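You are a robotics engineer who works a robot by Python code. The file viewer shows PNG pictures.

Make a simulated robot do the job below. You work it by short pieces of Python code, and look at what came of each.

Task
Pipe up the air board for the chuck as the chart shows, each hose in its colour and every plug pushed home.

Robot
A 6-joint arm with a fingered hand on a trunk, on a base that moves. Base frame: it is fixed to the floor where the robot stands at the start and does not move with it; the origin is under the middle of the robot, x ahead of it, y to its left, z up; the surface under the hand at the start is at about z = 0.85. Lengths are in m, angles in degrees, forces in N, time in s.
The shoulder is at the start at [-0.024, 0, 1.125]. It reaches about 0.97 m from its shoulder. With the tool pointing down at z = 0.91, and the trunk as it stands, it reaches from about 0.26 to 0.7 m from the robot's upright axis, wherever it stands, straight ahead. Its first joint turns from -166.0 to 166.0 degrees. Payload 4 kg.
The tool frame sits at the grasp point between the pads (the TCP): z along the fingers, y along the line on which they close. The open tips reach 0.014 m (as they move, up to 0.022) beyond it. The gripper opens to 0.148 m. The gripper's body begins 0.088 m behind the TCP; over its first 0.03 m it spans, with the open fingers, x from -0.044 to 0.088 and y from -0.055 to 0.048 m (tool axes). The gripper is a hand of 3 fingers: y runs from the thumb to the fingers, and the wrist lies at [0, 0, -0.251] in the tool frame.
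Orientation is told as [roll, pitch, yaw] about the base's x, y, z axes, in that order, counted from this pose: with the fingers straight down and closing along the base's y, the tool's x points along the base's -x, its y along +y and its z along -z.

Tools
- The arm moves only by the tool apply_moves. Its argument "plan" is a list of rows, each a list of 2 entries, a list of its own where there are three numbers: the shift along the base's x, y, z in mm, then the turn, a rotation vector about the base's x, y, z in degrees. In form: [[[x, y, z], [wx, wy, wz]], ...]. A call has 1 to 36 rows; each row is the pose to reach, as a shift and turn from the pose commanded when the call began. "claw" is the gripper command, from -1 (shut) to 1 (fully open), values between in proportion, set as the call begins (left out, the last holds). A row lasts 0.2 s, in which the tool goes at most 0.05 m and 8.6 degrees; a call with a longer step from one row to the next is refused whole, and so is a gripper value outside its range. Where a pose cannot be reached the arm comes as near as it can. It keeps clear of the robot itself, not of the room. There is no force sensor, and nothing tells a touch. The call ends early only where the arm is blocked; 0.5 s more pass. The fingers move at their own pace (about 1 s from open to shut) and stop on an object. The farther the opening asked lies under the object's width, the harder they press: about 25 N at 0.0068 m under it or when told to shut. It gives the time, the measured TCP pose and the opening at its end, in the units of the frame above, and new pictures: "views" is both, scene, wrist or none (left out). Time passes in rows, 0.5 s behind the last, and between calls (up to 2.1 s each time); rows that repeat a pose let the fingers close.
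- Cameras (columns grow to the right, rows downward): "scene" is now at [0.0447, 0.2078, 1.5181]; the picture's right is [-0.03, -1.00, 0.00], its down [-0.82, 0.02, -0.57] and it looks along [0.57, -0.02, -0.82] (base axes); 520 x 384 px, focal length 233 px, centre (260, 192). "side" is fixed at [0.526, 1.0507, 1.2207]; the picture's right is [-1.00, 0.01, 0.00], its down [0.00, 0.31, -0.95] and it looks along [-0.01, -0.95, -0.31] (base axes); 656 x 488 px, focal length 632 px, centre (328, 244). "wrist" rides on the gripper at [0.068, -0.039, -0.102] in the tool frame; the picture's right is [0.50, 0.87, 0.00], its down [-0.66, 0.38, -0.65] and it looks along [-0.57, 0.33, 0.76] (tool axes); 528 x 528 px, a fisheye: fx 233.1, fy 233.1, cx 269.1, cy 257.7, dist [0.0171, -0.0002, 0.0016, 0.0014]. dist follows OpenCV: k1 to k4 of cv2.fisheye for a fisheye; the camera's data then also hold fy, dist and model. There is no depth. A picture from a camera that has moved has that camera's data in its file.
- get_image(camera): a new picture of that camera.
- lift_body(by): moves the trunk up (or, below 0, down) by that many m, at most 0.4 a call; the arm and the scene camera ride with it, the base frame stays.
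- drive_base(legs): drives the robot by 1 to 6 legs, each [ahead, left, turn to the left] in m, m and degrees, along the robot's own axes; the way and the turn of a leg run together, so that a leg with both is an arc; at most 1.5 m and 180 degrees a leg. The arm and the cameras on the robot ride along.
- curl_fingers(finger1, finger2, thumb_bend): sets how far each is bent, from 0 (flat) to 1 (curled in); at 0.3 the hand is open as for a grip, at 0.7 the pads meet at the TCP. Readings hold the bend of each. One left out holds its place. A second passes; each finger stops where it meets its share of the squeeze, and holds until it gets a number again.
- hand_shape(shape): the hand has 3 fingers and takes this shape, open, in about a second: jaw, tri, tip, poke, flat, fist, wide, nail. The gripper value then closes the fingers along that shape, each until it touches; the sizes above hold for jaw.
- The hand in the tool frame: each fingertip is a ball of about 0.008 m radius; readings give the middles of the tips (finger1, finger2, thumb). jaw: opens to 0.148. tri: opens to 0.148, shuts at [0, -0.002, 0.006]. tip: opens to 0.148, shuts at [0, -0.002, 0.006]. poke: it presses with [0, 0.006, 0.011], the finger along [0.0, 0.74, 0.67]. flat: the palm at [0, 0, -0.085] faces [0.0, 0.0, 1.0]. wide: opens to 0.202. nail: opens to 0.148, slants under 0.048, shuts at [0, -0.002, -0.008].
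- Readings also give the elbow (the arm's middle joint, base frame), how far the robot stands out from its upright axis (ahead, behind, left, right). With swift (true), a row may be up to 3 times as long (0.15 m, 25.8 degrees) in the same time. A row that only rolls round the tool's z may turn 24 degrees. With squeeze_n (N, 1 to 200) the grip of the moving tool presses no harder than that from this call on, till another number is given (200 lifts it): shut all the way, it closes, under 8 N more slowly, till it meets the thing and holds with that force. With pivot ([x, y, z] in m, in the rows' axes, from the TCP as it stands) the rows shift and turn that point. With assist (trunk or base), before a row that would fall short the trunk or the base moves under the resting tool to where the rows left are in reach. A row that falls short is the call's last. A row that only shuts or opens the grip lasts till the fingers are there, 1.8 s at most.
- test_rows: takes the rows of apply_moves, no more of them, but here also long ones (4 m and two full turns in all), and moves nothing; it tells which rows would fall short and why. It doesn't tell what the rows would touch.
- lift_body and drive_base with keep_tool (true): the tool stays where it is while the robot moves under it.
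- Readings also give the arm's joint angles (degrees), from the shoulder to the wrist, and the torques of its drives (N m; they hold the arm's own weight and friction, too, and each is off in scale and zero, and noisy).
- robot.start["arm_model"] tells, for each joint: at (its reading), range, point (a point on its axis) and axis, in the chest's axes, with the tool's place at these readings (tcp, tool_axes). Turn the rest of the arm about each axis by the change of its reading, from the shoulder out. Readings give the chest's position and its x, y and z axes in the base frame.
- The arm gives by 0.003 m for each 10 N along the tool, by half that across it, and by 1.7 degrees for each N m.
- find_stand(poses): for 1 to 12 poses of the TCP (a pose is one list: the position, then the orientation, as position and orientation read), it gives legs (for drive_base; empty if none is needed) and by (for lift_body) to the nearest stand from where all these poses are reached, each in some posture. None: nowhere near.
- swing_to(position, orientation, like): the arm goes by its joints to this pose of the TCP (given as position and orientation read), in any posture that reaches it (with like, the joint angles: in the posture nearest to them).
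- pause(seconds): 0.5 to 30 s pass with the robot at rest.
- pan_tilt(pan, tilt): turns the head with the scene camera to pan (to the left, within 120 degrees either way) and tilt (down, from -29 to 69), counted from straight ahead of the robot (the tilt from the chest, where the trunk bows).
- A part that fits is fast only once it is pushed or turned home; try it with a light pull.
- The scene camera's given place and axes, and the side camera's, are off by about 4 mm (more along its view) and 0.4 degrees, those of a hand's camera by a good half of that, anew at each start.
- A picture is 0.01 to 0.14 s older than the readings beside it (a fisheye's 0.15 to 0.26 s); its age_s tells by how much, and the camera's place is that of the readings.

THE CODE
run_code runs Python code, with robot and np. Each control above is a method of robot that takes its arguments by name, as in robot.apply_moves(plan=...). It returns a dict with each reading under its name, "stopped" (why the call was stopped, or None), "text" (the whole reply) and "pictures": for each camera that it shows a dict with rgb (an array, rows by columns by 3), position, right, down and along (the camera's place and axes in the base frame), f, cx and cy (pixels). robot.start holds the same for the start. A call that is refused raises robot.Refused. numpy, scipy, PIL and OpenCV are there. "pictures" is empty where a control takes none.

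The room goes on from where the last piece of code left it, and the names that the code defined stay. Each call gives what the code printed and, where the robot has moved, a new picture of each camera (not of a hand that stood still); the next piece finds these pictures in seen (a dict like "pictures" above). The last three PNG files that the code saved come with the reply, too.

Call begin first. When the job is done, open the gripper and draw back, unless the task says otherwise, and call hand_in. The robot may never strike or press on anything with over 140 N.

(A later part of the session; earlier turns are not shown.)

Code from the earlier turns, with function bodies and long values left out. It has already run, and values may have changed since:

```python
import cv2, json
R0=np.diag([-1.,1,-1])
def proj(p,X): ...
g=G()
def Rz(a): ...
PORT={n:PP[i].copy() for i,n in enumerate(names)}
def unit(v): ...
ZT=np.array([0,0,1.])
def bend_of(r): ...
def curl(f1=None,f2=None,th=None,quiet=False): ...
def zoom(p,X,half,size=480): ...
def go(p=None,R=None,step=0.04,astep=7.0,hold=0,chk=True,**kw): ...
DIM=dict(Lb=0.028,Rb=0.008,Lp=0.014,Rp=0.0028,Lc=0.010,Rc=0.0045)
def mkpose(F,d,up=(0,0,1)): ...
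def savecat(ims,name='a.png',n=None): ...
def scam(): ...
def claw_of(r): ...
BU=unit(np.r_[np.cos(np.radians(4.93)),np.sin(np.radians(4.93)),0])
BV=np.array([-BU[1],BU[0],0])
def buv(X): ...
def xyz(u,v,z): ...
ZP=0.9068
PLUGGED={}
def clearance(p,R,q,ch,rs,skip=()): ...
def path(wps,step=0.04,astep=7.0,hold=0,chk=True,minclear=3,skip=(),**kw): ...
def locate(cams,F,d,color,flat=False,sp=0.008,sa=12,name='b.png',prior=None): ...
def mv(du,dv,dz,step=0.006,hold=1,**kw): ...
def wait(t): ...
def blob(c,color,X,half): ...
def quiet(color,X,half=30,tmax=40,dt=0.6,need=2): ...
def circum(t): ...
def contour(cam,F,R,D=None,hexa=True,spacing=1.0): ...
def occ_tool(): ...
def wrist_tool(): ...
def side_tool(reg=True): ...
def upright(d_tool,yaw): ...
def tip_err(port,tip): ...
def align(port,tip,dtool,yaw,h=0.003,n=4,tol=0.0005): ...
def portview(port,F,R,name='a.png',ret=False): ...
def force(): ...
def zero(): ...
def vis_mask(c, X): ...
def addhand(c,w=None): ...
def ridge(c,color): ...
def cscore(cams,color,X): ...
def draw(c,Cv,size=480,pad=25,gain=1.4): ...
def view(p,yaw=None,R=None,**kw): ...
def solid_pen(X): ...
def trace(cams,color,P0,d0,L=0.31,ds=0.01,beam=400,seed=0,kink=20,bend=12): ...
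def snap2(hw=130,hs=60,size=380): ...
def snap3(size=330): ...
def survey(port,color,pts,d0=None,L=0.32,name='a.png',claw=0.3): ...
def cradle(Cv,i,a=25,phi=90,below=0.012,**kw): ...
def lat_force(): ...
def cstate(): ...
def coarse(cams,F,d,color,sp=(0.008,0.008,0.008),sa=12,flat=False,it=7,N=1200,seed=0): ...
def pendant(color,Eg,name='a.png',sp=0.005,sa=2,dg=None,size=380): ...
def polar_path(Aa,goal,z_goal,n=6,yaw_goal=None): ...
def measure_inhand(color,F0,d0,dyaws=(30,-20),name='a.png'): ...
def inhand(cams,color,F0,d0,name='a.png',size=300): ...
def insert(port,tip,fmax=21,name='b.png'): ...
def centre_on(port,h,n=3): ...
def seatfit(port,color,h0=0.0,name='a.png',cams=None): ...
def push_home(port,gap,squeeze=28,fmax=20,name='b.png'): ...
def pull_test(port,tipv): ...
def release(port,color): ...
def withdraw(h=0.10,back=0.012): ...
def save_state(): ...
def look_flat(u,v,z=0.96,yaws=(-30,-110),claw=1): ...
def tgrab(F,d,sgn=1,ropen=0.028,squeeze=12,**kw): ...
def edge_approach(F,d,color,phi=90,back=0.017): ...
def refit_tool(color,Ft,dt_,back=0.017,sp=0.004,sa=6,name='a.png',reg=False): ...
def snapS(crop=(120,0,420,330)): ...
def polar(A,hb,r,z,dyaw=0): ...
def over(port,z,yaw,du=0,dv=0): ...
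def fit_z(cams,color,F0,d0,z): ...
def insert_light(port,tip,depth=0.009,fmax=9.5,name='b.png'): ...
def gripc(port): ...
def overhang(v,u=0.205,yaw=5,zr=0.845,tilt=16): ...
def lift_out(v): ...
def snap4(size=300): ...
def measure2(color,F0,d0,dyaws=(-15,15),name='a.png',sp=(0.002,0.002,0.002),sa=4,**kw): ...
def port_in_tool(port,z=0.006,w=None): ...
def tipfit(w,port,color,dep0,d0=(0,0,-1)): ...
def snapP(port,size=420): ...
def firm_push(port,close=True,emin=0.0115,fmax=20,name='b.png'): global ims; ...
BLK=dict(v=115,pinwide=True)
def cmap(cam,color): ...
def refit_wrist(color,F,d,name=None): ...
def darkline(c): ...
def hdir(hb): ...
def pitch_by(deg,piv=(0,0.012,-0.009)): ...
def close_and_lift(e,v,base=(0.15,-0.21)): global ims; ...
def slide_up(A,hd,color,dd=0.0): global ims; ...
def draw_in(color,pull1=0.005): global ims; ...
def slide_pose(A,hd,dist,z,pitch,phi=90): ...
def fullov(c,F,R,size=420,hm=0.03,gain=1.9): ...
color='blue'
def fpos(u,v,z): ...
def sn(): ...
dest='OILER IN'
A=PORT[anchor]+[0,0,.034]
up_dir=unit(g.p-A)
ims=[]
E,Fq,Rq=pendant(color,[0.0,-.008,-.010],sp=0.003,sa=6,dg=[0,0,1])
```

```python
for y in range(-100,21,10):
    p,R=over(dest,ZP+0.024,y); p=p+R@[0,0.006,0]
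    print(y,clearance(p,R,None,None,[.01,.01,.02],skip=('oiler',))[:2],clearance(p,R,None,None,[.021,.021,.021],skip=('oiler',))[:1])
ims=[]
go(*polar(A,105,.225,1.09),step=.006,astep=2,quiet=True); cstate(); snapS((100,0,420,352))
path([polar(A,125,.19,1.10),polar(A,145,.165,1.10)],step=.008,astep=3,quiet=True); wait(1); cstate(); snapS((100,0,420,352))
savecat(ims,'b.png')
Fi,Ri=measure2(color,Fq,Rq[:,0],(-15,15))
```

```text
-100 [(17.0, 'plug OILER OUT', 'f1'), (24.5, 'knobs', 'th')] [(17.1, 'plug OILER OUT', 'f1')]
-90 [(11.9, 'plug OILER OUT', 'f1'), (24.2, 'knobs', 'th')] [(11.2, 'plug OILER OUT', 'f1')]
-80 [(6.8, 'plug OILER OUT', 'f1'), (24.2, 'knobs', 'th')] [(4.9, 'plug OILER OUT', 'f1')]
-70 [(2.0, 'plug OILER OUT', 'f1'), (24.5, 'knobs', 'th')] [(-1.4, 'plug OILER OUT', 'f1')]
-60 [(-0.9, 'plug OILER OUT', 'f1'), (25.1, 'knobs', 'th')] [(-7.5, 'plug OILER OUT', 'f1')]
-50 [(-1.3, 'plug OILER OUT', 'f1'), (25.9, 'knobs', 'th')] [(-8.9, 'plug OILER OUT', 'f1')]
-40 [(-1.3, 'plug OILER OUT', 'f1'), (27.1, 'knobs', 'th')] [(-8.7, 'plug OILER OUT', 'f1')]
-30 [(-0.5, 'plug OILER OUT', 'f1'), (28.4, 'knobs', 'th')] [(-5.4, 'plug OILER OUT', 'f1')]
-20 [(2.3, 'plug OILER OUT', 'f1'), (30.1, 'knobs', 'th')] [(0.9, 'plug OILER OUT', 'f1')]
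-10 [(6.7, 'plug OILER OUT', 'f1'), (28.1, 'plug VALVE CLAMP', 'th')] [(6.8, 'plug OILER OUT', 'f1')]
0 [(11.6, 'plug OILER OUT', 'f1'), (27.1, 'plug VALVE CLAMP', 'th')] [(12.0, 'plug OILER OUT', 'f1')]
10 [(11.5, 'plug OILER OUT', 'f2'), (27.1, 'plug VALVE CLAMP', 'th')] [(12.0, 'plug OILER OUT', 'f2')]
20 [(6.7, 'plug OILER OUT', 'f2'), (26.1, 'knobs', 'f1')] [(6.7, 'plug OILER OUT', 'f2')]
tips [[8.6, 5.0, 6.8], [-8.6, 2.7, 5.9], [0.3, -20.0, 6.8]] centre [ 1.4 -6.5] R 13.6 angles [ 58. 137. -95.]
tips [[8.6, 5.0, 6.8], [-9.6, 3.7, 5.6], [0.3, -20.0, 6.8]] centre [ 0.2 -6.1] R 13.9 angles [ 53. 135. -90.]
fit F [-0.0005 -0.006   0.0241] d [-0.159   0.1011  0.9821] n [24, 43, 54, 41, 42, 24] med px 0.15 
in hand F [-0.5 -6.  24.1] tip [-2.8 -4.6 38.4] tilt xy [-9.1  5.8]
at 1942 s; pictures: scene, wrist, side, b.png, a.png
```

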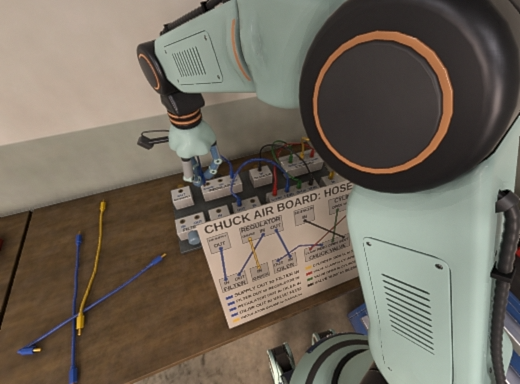

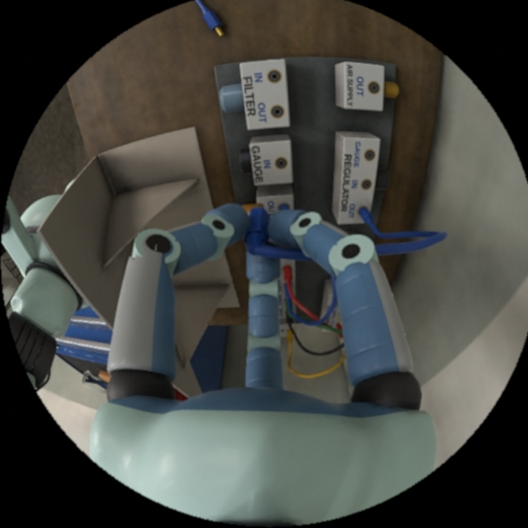

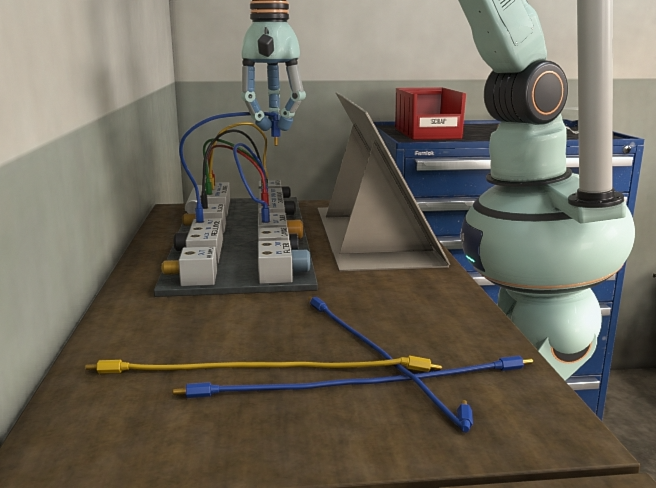

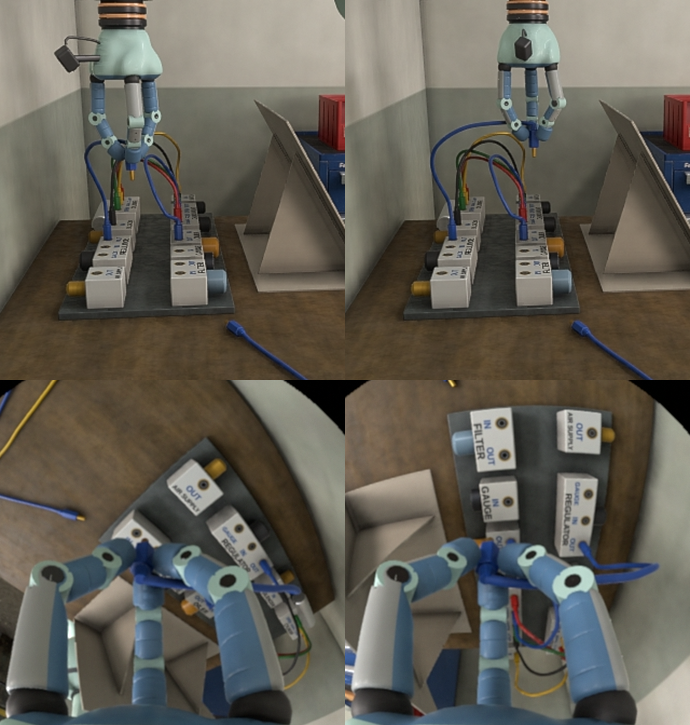

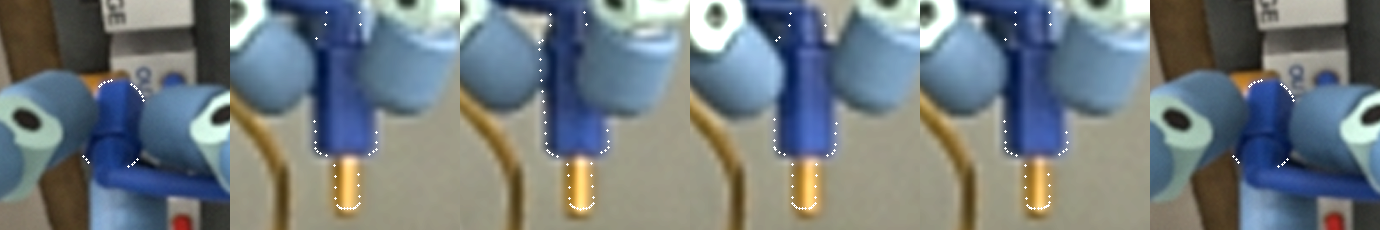

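```python
ims=[]
path([polar(A,170,.14,1.10,dyaw=-10),over(dest,1.10,-100,du=-0.012)],step=.008,astep=3,quiet=True); wait(0.5); cstate(); snapS((100,0,420,352))
go(*over(dest,1.05,-100,du=-0.014),step=.008,quiet=True); snapS((100,0,420,352)); cstate()
go(*over(dest,1.00,-100,du=-0.008),step=.006,quiet=True); snapS((100,0,420,352)); cstate()
savecat(ims,'b.png')
```

```text
tips [[8.6, 5.0, 6.8], [-9.6, 3.7, 5.6], [0.3, -20.0, 6.8]] centre [ 0.2 -6.1] R 13.9 angles [ 53. 135. -90.]
tips [[8.6, 5.0, 6.8], [-9.6, 3.7, 5.6], [0.3, -20.0, 6.8]] centre [ 0.2 -6.1] R 13.9 angles [ 53. 135. -90.]
tips [[8.6, 5.0, 6.8], [-9.6, 3.7, 5.6], [0.3, -20.0, 6.8]] centre [ 0.2 -6.1] R 13.9 angles [ 53. 135. -90.]
at 1951 s; pictures: scene, wrist, side, b.png
```

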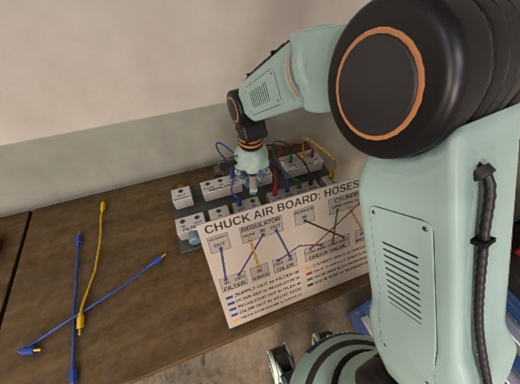

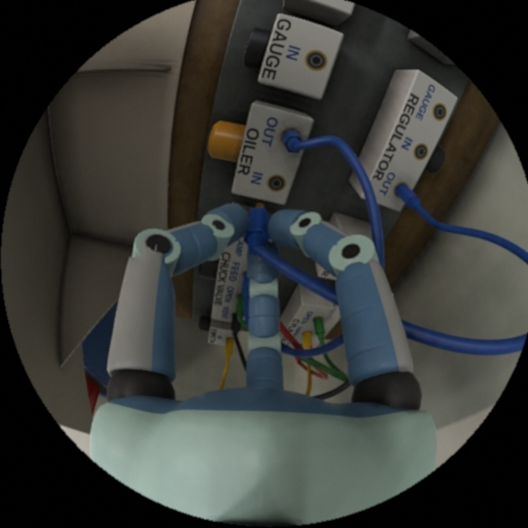

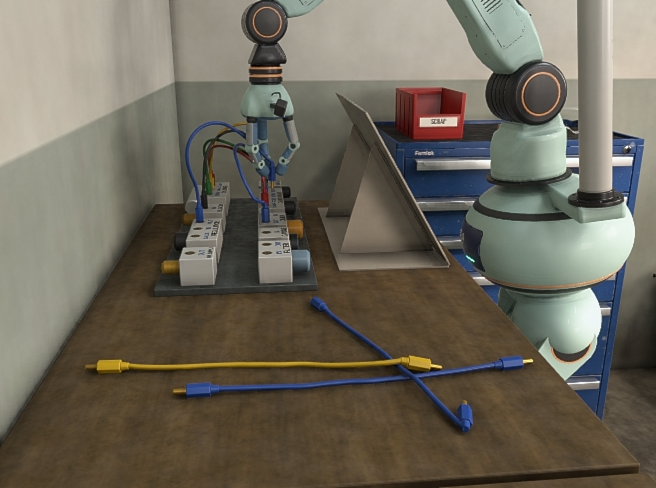

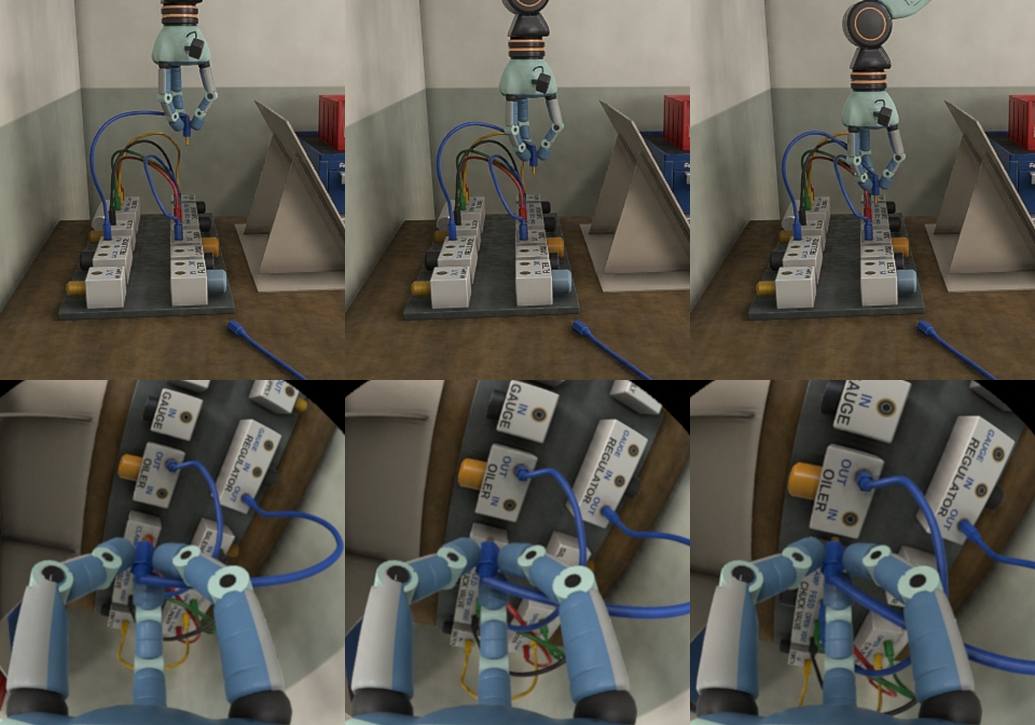

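```python
F_old,R_old=Fi.copy(),Ri.copy()
Fi,Ri=measure2(color,Fi,Ri[:,0],(-25,15),sp=(0.001,0.001,0.001),sa=3)
```

```text
fit F [-0.0003 -0.006   0.0252] d [-0.1093  0.0493  0.9928] n [28, 32, 37, 35, 35, 33] med px 0.28 
in hand F [-0.3 -6.  25.2] tip [-1.9 -5.3 39.7] tilt xy [-6.3  2.8]
at 1959 s; pictures: scene, wrist, side, a.png
```

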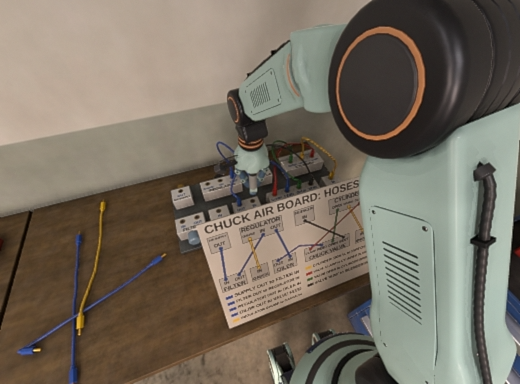

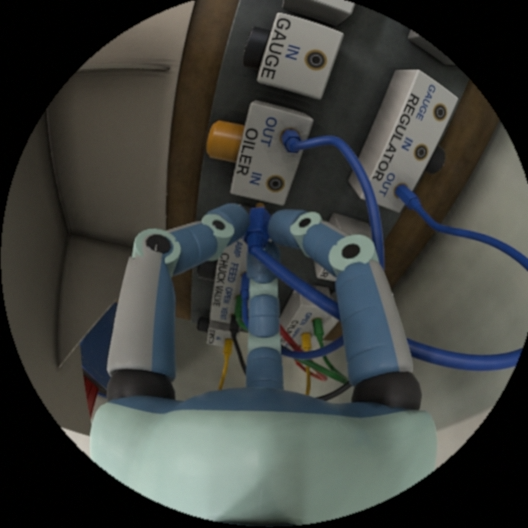

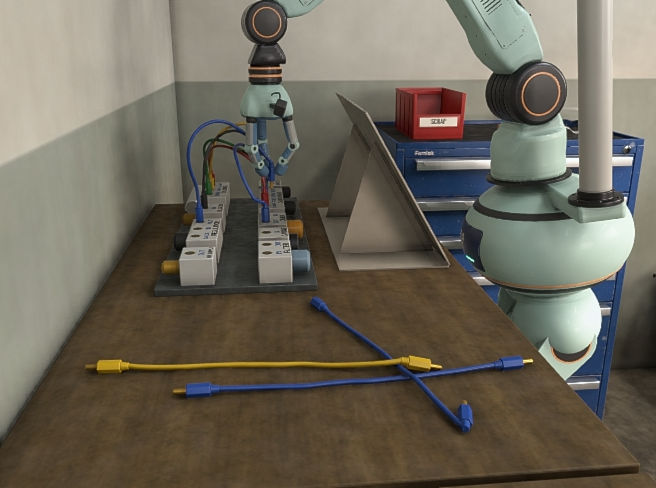

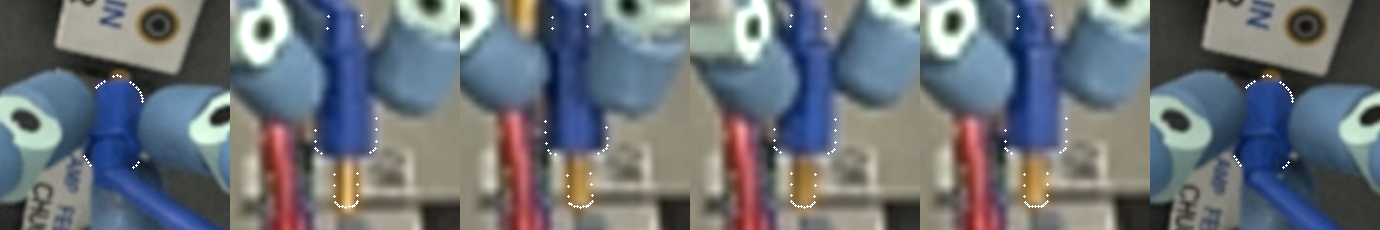

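```python
cw=g.cams[-1]
cands=[(Fi,Ri[:,0]),(Fi+[0.0004,-0.0002,0],unit([-0.03,0.02,1])),(Fi+[0.0008,-0.0004,0],unit([0.0,0.0,1]))]
ims=[]
for F_,d_ in cands:
    F_,R_=mkpose(F_,d_); X=F_+0.002*R_[:,0]; c0=proj(cw,X); half=22; size=440
    z=np.ascontiguousarray(np.clip(zoom(cw,X,half,size).astype(float)*2,0,255).astype(np.uint8))
    for c in contour(cw,F_,R_,None,False,spacing=1.0):
        q=(c[4]-c0+half)*size/(2*half); cv2.circle(z,(int(round(q[0])),int(round(q[1]))),1,(255,255,255),-1)
    ims.append(z); print(((F_+DIM['Lp']*R_[:,0])*1000).round(1))
savecat(ims)
```

```text
[-1.9 -5.3 39.7]
[-0.4 -6.  39.8]
[ 0.5 -6.4 39.8]
at 1959 s; pictures: a.png
```

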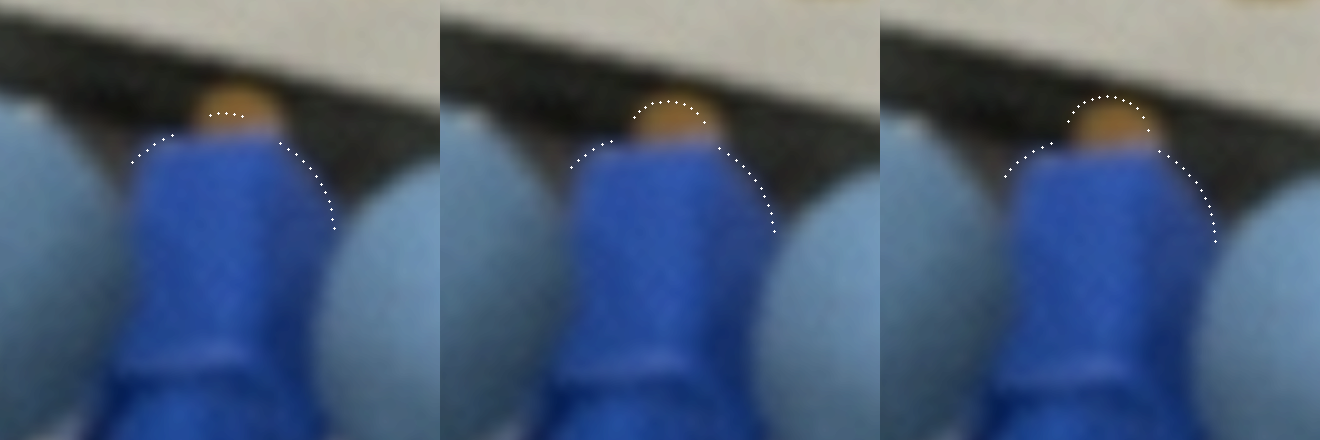

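```python
tip=np.array([0.0006,-0.0057,0.040]); Fi=np.array([0.0002,-0.0062,0.0254]); Fi,Ri=mkpose(Fi,unit(tip-Fi)); dt=Ri[:,0]
R=upright(dt,-100); go(PORT[dest]+[0,0,0.02]-R@tip,R,step=0.006,astep=3,hold=1,quiet=True,minclear=-3)
align(dest,tip,dt,-100,h=0.004)
cstate(); portview(dest,Fi,Ri)
```

```text
tip err uvz [-0.8 -0.6  4.7]
tip err uvz [ 0.2 -0.9  3.6]
tip err uvz [0.  0.2 4.2]
tips [[9.8, 3.3, 6.2], [-9.6, 3.7, 5.6], [0.3, -20.0, 6.8]] centre [-0.1 -6.2] R 13.8 angles [ 44. 134. -88.]
at 1964 s; pictures: scene, wrist, side, a.png
```

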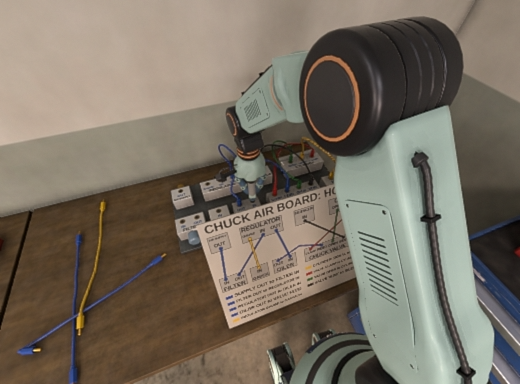

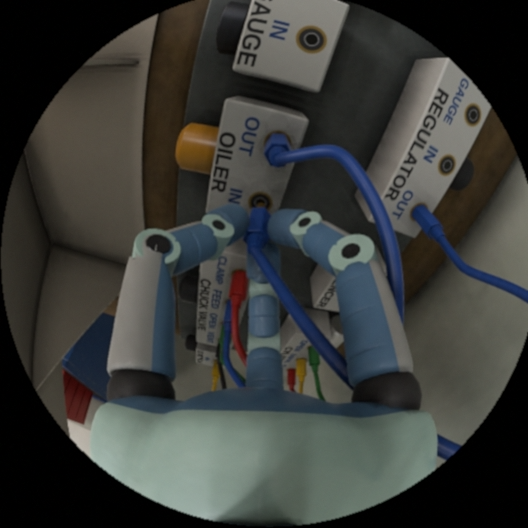

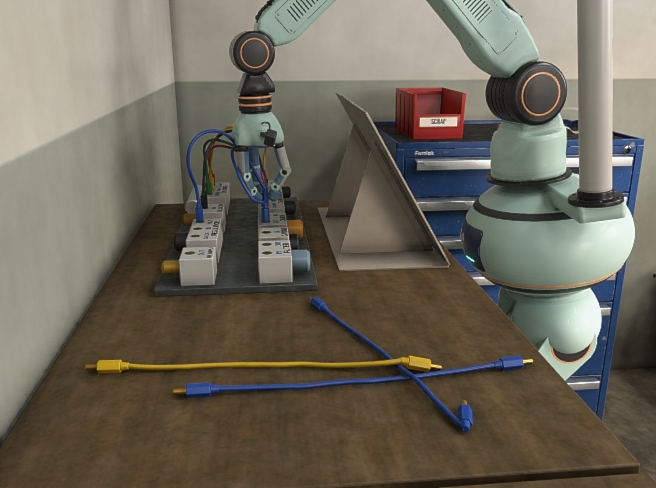

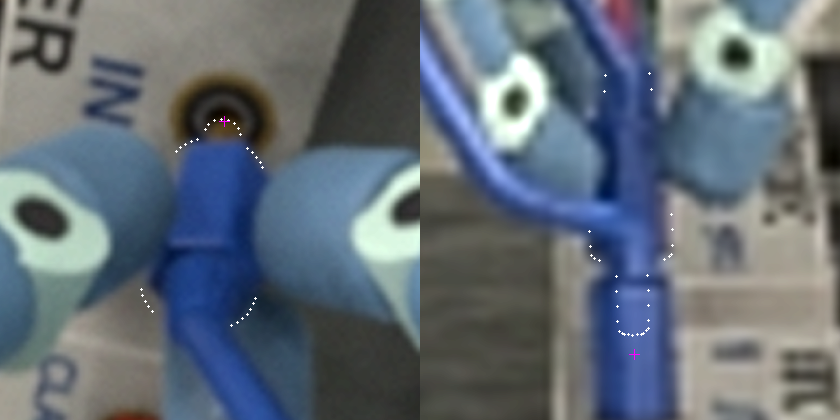

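```python
tip=tip+np.array([-0.0003,0.0002,0])
dep=insert_light(dest,tip,depth=.006,fmax=8)
print(buv(gripc(dest))*1000)
portview(dest,Fi,Ri)
```

```text
1.4/-0N(-0.0,-0.4) 1.8/1N(-0.2,0.3) 3.5/4N(-0.1,0.7) 4.8/3N(-0.3,0.8) 6.8/3N(-1.3,0.8)
tips [[10.1, 3.2, 7.0], [-9.6, 3.7, 5.6], [0.3, -20.0, 6.8]] centre [ 0.  -6.2] R 13.8 angles [ 43. 134. -89.]
[-1.0145  1.2691 27.2098]
at 1968 s; pictures: scene, wrist, side, b.png, a.png
```

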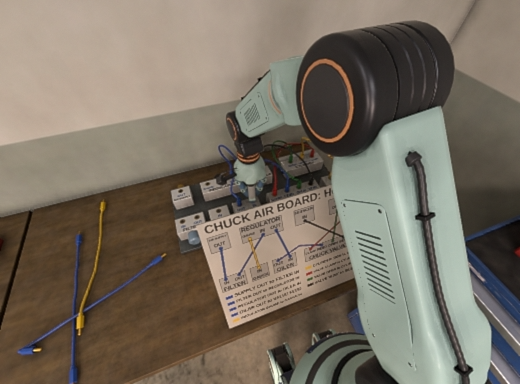

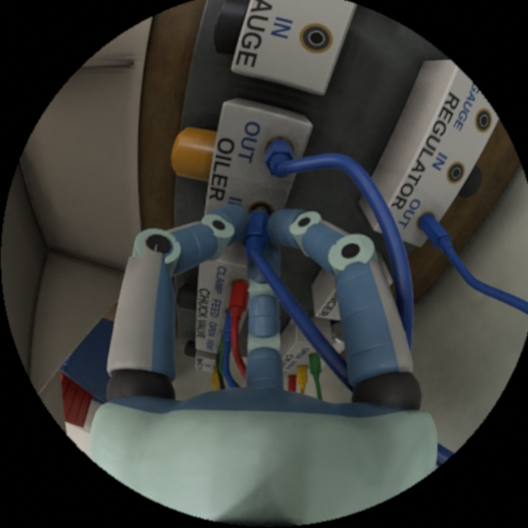

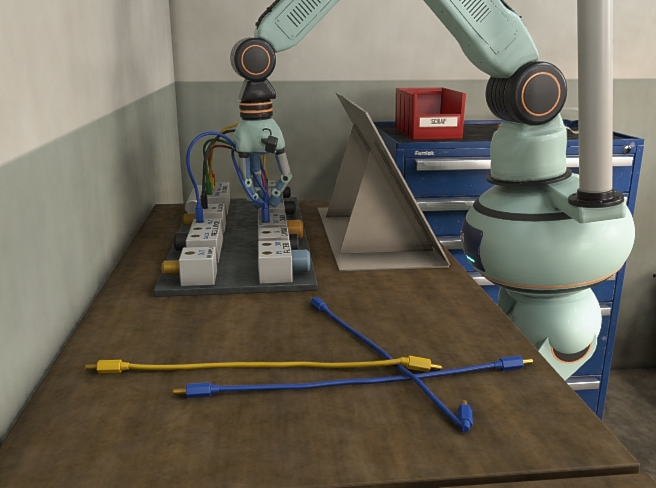

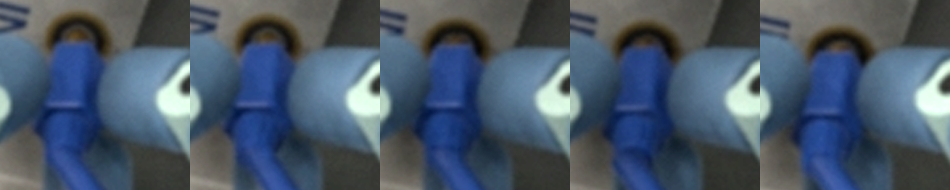

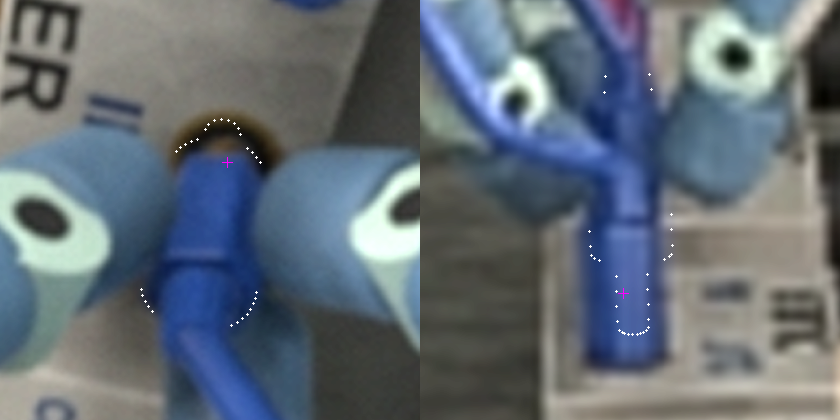

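```python
def firm_up(port):
    global ims; ims=[]
    e=gripc(port); go(g.p-0.7*e*[1,1,0],hold=2,quiet=True,chk=False)
    for sq in (12,18,25):
        go(hold=4,claw=-1,squeeze_n=sq,quiet=True,chk=False); cstate()
        e=gripc(port); print(sq,(buv(e)*1000).round(1),'%.1f N'%force())
        if np.hypot(*e[:2])>0.0007: go(g.p-0.8*e*[1,1,0],hold=2,quiet=True,chk=False)
        snap3(300)
        if np.hypot(*e[:2])>0.0055: break
    savecat(ims)
firm_up(dest)
```

```text
tips [[7.8, 5.9, 6.4], [-8.6, 4.1, 5.2], [0.2, -16.7, 6.2]] centre [ 0.6 -4.3] R 12.4 angles [ 55. 138. -92.]
12 [ 2.8  0.9 25.2] 0.6 N
tips [[7.6, 5.7, 6.0], [-8.6, 4.1, 5.2], [-0.4, -16.3, 6.1]] centre [ 0.4 -4.1] R 12.2 angles [ 54. 138. -94.]
18 [ 0.9 -0.8 25.3] 1.5 N
tips [[7.6, 5.7, 6.0], [-8.6, 4.1, 5.2], [0.7, -16.5, 6.4]] centre [ 0.4 -4.2] R 12.3 angles [ 54. 137. -89.]
25 [ 0.4 -0.4 25.2] 1.7 N
at 1973 s; pictures: scene, wrist, side, a.png
```

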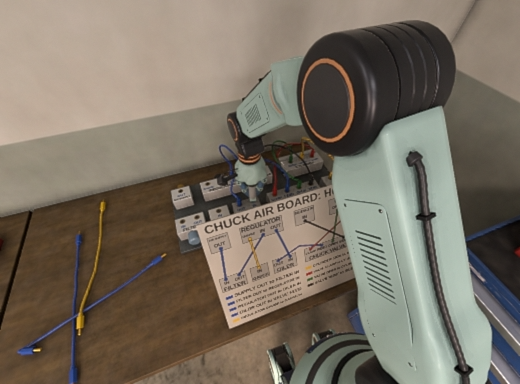

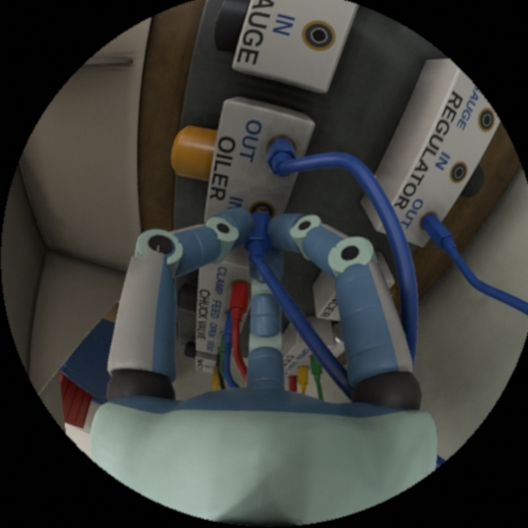

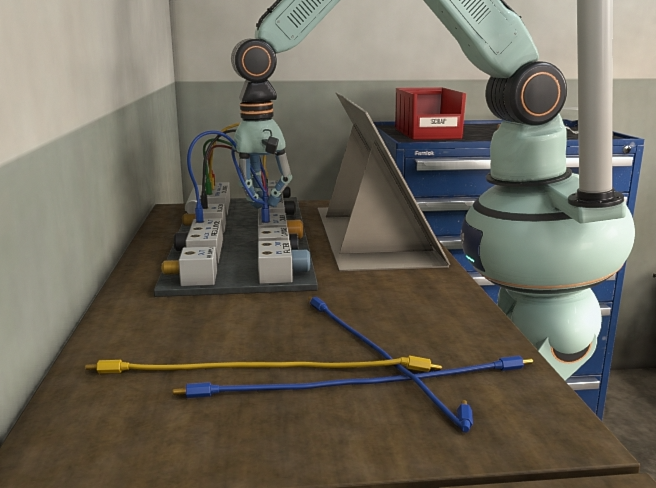

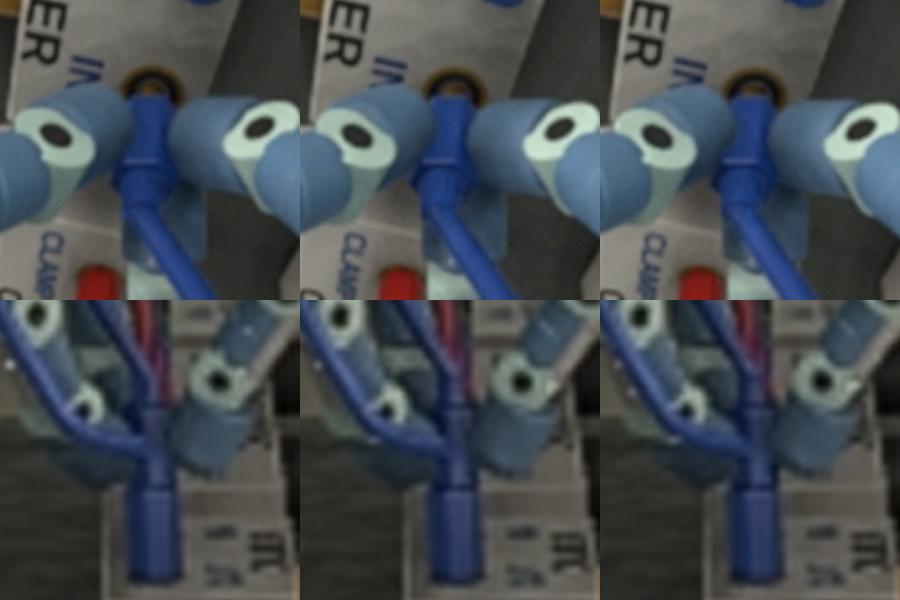

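```python
tipv=firm_push(dest,close=False)
ims=[]; snap3(420); savecat(ims,'a.png')
```

```text
[ 0.4 -0.4 25.2] -0 N
24.7/4N(0.2,-0.1) 24.6/4N(0.0,0.4) 23.4/4N(0.4,0.1) 20.7/4N(0.3,0.4) 20.1/7N(0.6,0.5) 19.2/9N(0.5,0.9) 18.3/12N(0.9,0.3) 17.3/11N(0.6,1.0) 13.2/13N(0.5,1.2) 12.9/17N(-0.2,-0.0) 12.6/20N(-0.0,-0.2)
tips [[6.7, 4.7, 5.6], [-6.9, 4.0, 3.9], [0.1, -16.7, 6.8]] centre [ 0.4 -5.1] R 11.6 angles [ 57. 129. -91.]
at 1979 s; pictures: scene, wrist, side, b.png, a.png
```

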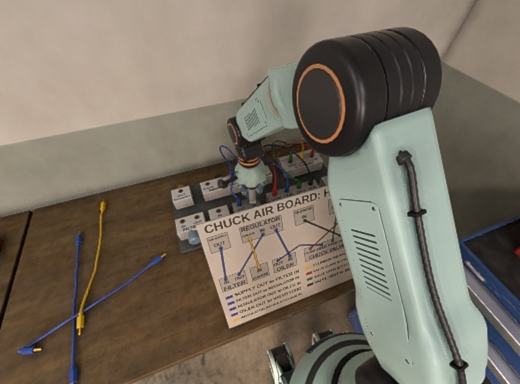

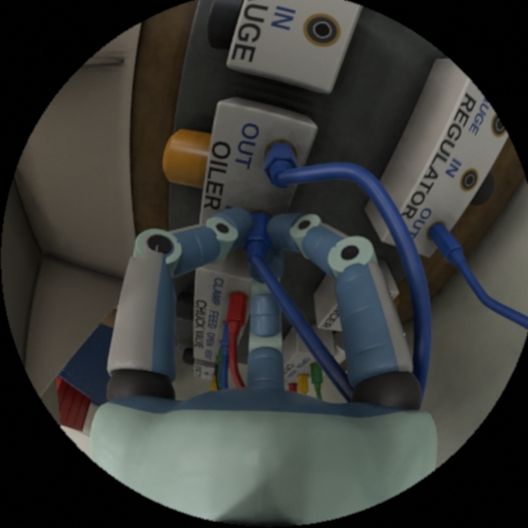

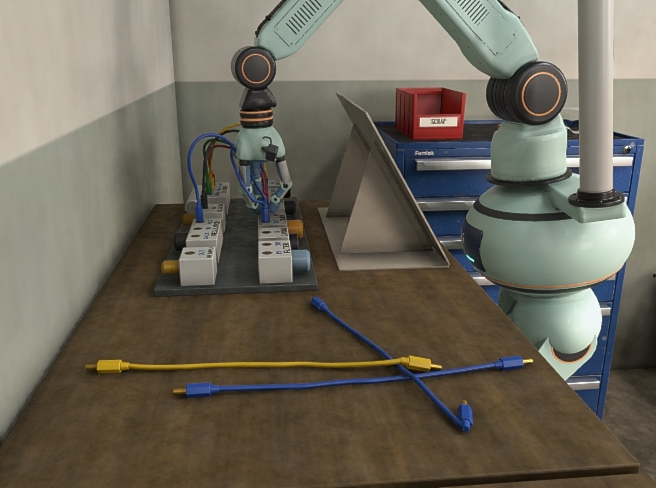

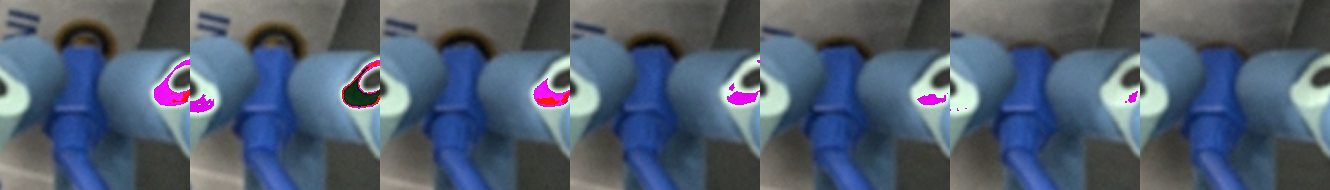

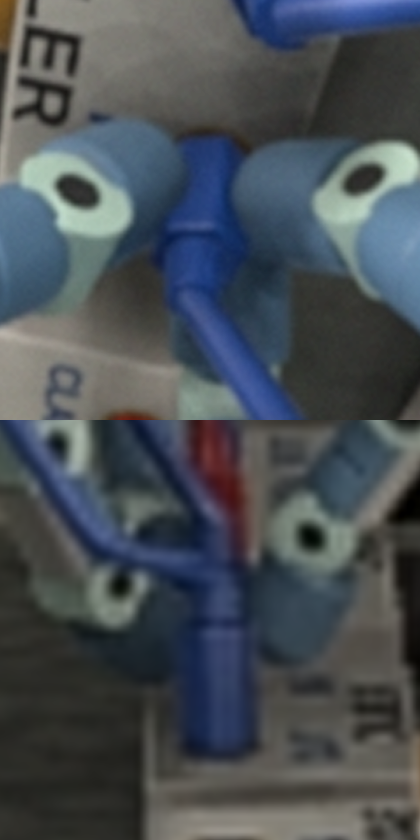

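```python
pull_test(dest,tipv)
go(hold=4,claw=claw_of(0.021),quiet=True,chk=False); PLUGGED[dest]=color
go(g.p+g.R@[0,-0.004,0]+[0,0,0.004],hold=1,quiet=True,chk=False)
ims=[]; snap2(130,70,330)
go(hold=3,claw=claw_of(0.026),quiet=True,chk=False)
for dz in (25,40,60):
    mv(-4,0,dz,step=0.012,chk=False); snap2(150,90,330)
savecat(ims,'b.png')
```

```text
pull and re-press 15.6/9N 15.4/4N 15.4/-1N 15.1/-1N 14.7/0N 14.5/-4N 13.1/-12N 12.6/-5N 13.1/1N 13.7/6N 13.9/9N 15.5/14N
at 1996 s; pictures: scene, wrist, side, b.png
```

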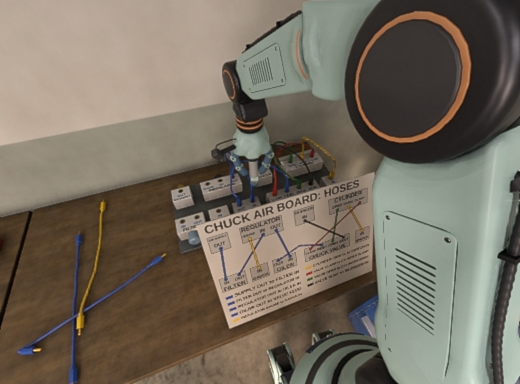

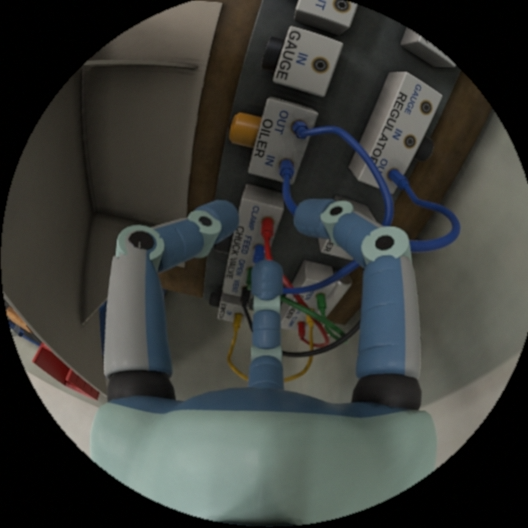

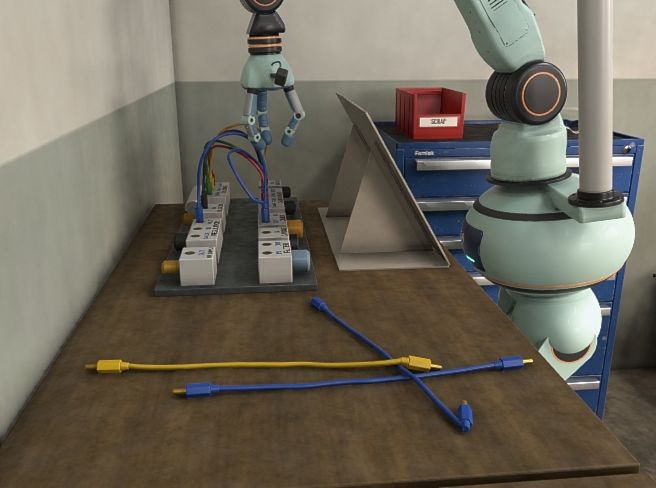

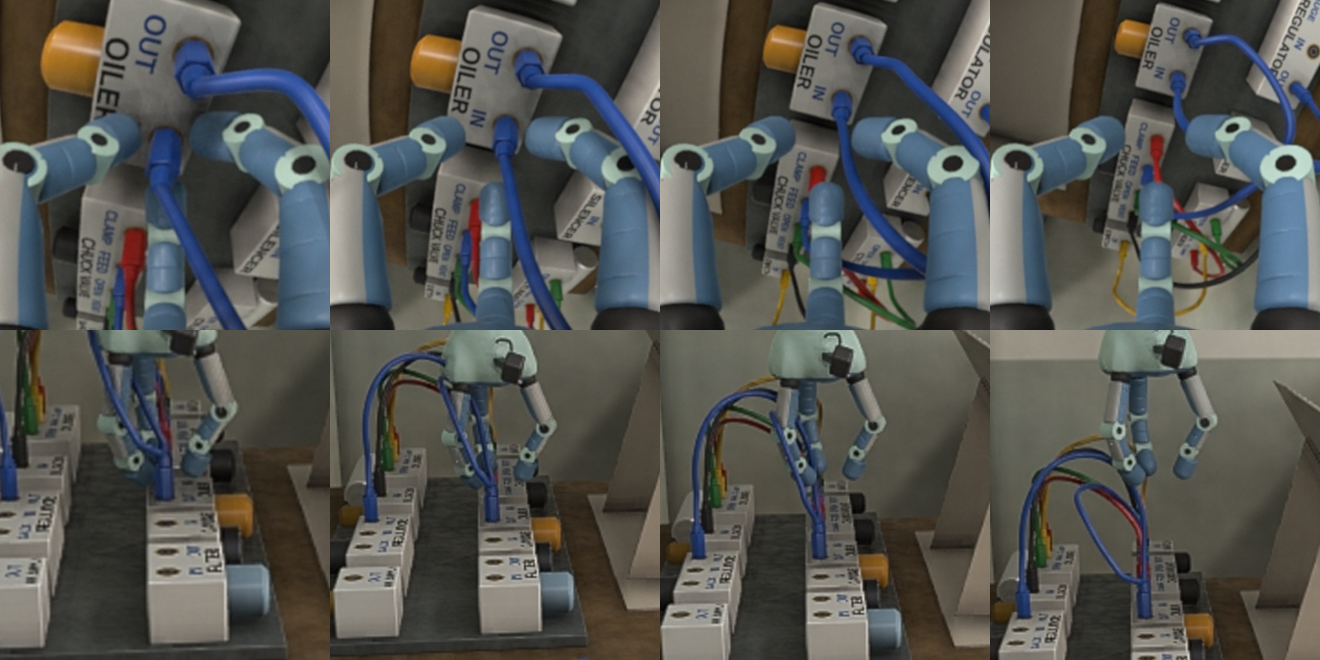

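```python
mv(0,0,25,step=0.012)
cams=[view(xyz(.61,-.09,1.10),-100),view(xyz(.615,-.03,1.0),-110),view(xyz(.60,-.05,1.0),-45),view(xyz(.63,-.05,1.02),-150)]
for p_ in ('OILER IN','OILER OUT','REG OUT'):
    seatfit(p_,'blue',0.0,name={'OILER IN':'a.png','OILER OUT':'b.png'}.get(p_),cams=cams)
```

```text
OILER IN gap 2.2 mm tilt [ 0.4 -5. ]
OILER OUT gap 1.1 mm tilt [-3.5 -0.7]
REG OUT gap -0.9 mm tilt [ 4.1 -5.1]
at 2005 s; pictures: scene, wrist, side, a.png, b.png
```

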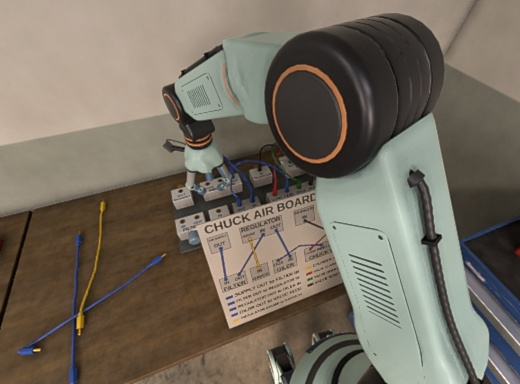

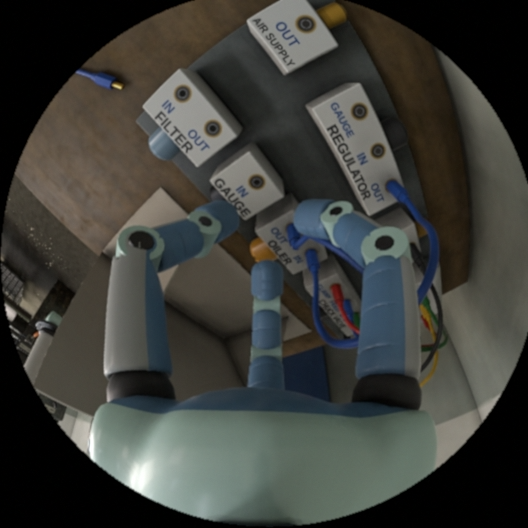

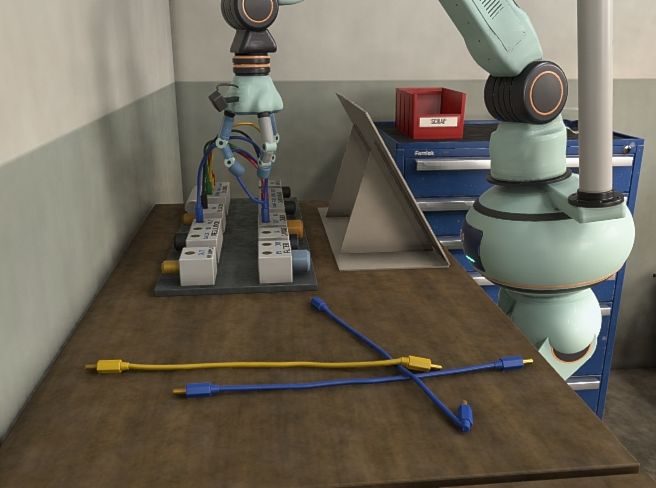

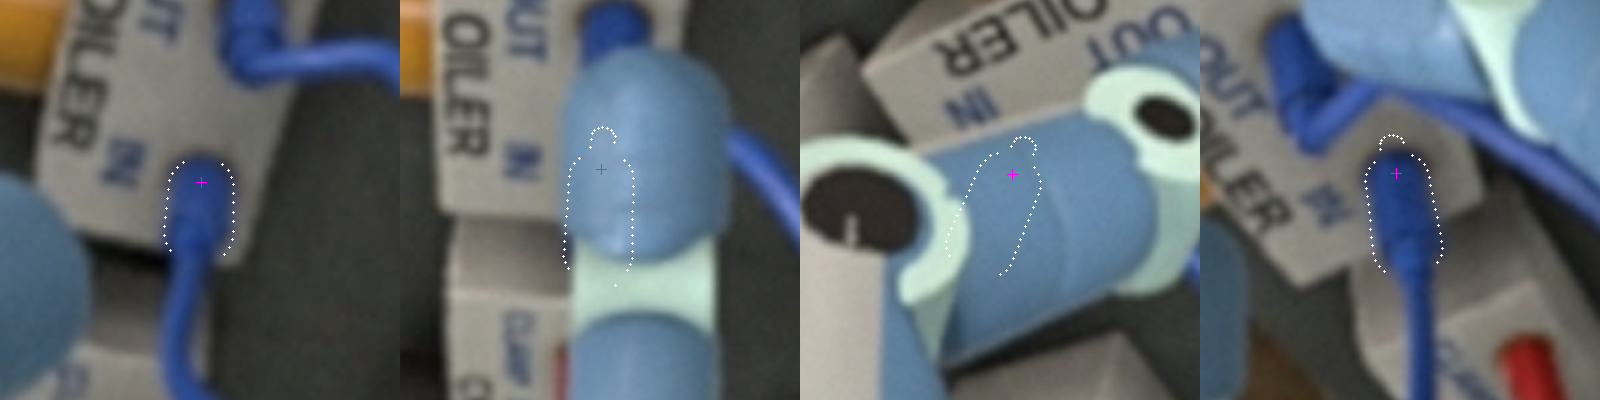

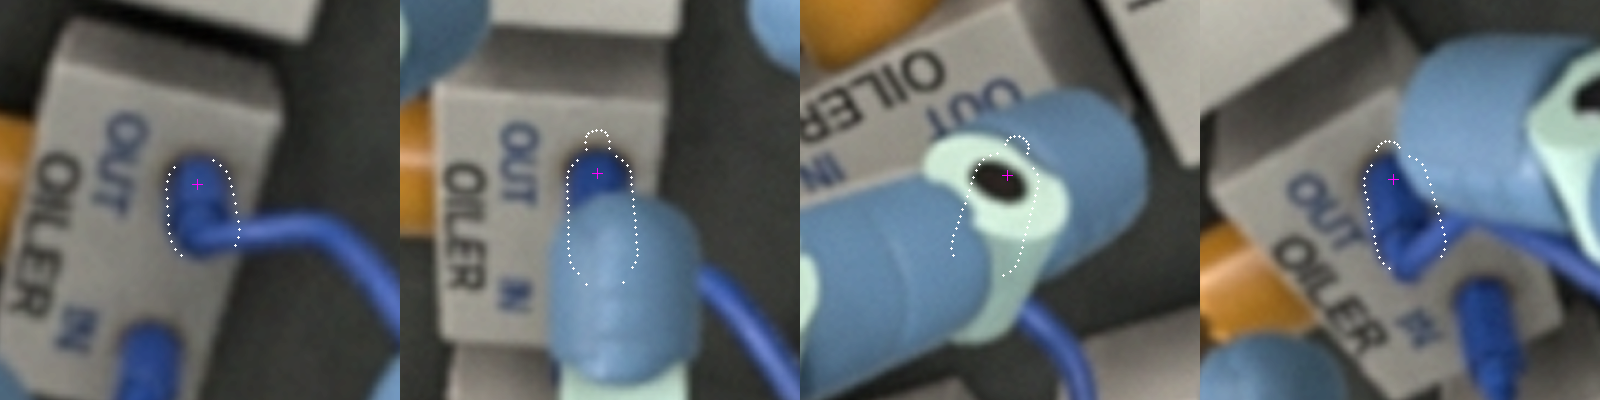

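```python
ss=[scam() for k in range(6)]
s=dict(ss[0]); s['rgb']=np.mean([x['rgb'].astype(float) for x in ss],0).astype(np.uint8)
X=PORT['OILER IN']+[0,0,0.018]; half=16; size=800; c0=proj(s,X)
z=np.ascontiguousarray(np.clip(zoom(s,X,half,size).astype(float)*1.5,0,255).astype(np.uint8))
for p_,col in (('OILER IN',(255,255,255)),('OILER OUT',(0,255,0))):
    for h in (0,DIM['Lb'],DIM['Lb']+DIM['Lc']):
        for sg in (-1,1):
            for r_ in (0.009,0.011,0.013):
                q=(proj(s,PORT[p_]+[0,0,h]+sg*r_*BU)-c0+half)*size/(2*half); cv2.circle(z,(int(round(q[0])),int(round(q[1]))),3,col,-1)
savecat([z])
```

```text
at 2005 s; pictures: a.png
```

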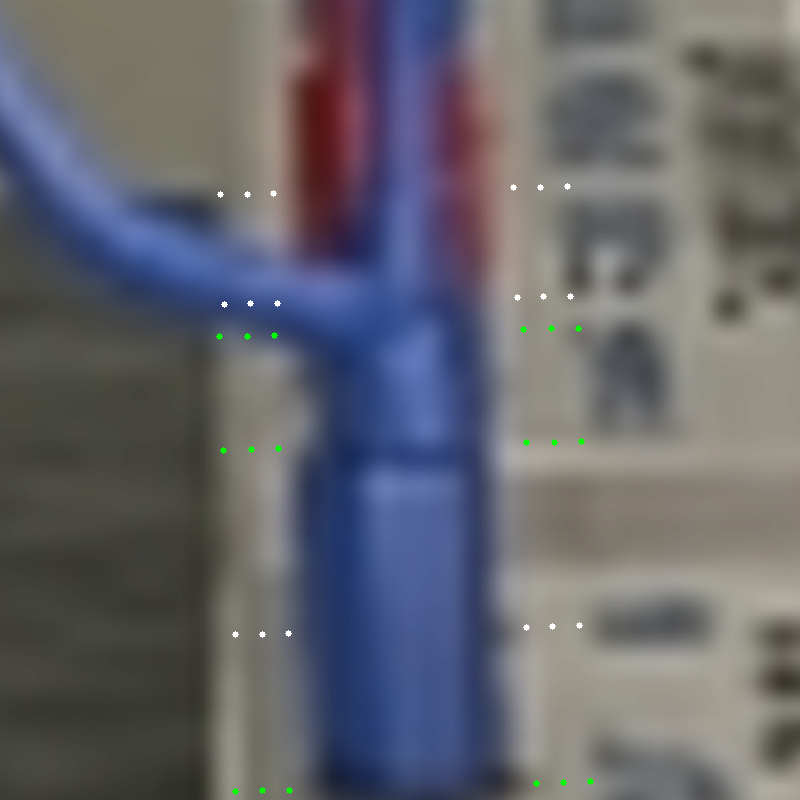

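```python
save_state()
go(xyz(0.62,0.10,1.08),Rz(-130)@R0,quiet=True)
go(xyz(0.54,0.22,1.04),Rz(-80)@R0,quiet=True)
cams=look_flat(0.47,0.32,claw=.5)
BLK['pinwide']=False
Fy,Ry_=locate(cams,xyz(.427,.352,.858),-BU,'yellow',flat=True,sp=0.006)
BLK['pinwide']=True
def topview(cam,u0,u1,v0,v1,z=0.855,res=0.0006):
    U,V=np.meshgrid(np.arange(u1,u0,-res),np.arange(v1,v0,-res),indexing='ij')
    P=U[...,None]*BU+V[...,None]*BV+z*ZT; q=proj(cam,P.reshape(-1,3)).reshape(*U.shape,2).astype(np.float32)
    im=np.ascontiguousarray(np.clip(cv2.remap(cam['rgb'],q[...,0],q[...,1],cv2.INTER_LINEAR)*1.3,0,255).astype(np.uint8))
    for u in np.arange(np.ceil(u0/.05)*.05,u1,.05):
        y=int((u1-u)/res); cv2.line(im,(0,y),(im.shape[1],y),(120,120,120),1); cv2.putText(im,'%.2f'%u,(2,y-2),0,0.4,(255,255,255))
    for v in np.arange(np.ceil(v0/.05)*.05,v1,.05):
        x=int((v1-v)/res); cv2.line(im,(x,0),(x,im.shape[0]),(120,120,120),1); cv2.putText(im,'%.2f'%v,(x+2,12),0,0.4,(255,255,255))
    return im
savecat([topview(c,.27,.87,.08,.55,res=0.0008) for c in cams])
```

```text
fit F [0.4001 0.3876 0.8542] d [-0.9667 -0.0147 -0.2555] n [113, 84] med px 0.25 
  coarse score 1.52 uv [0.4319 0.3518 0.8542]
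at 2014 s; pictures: scene, wrist, side, b.png, a.png
```

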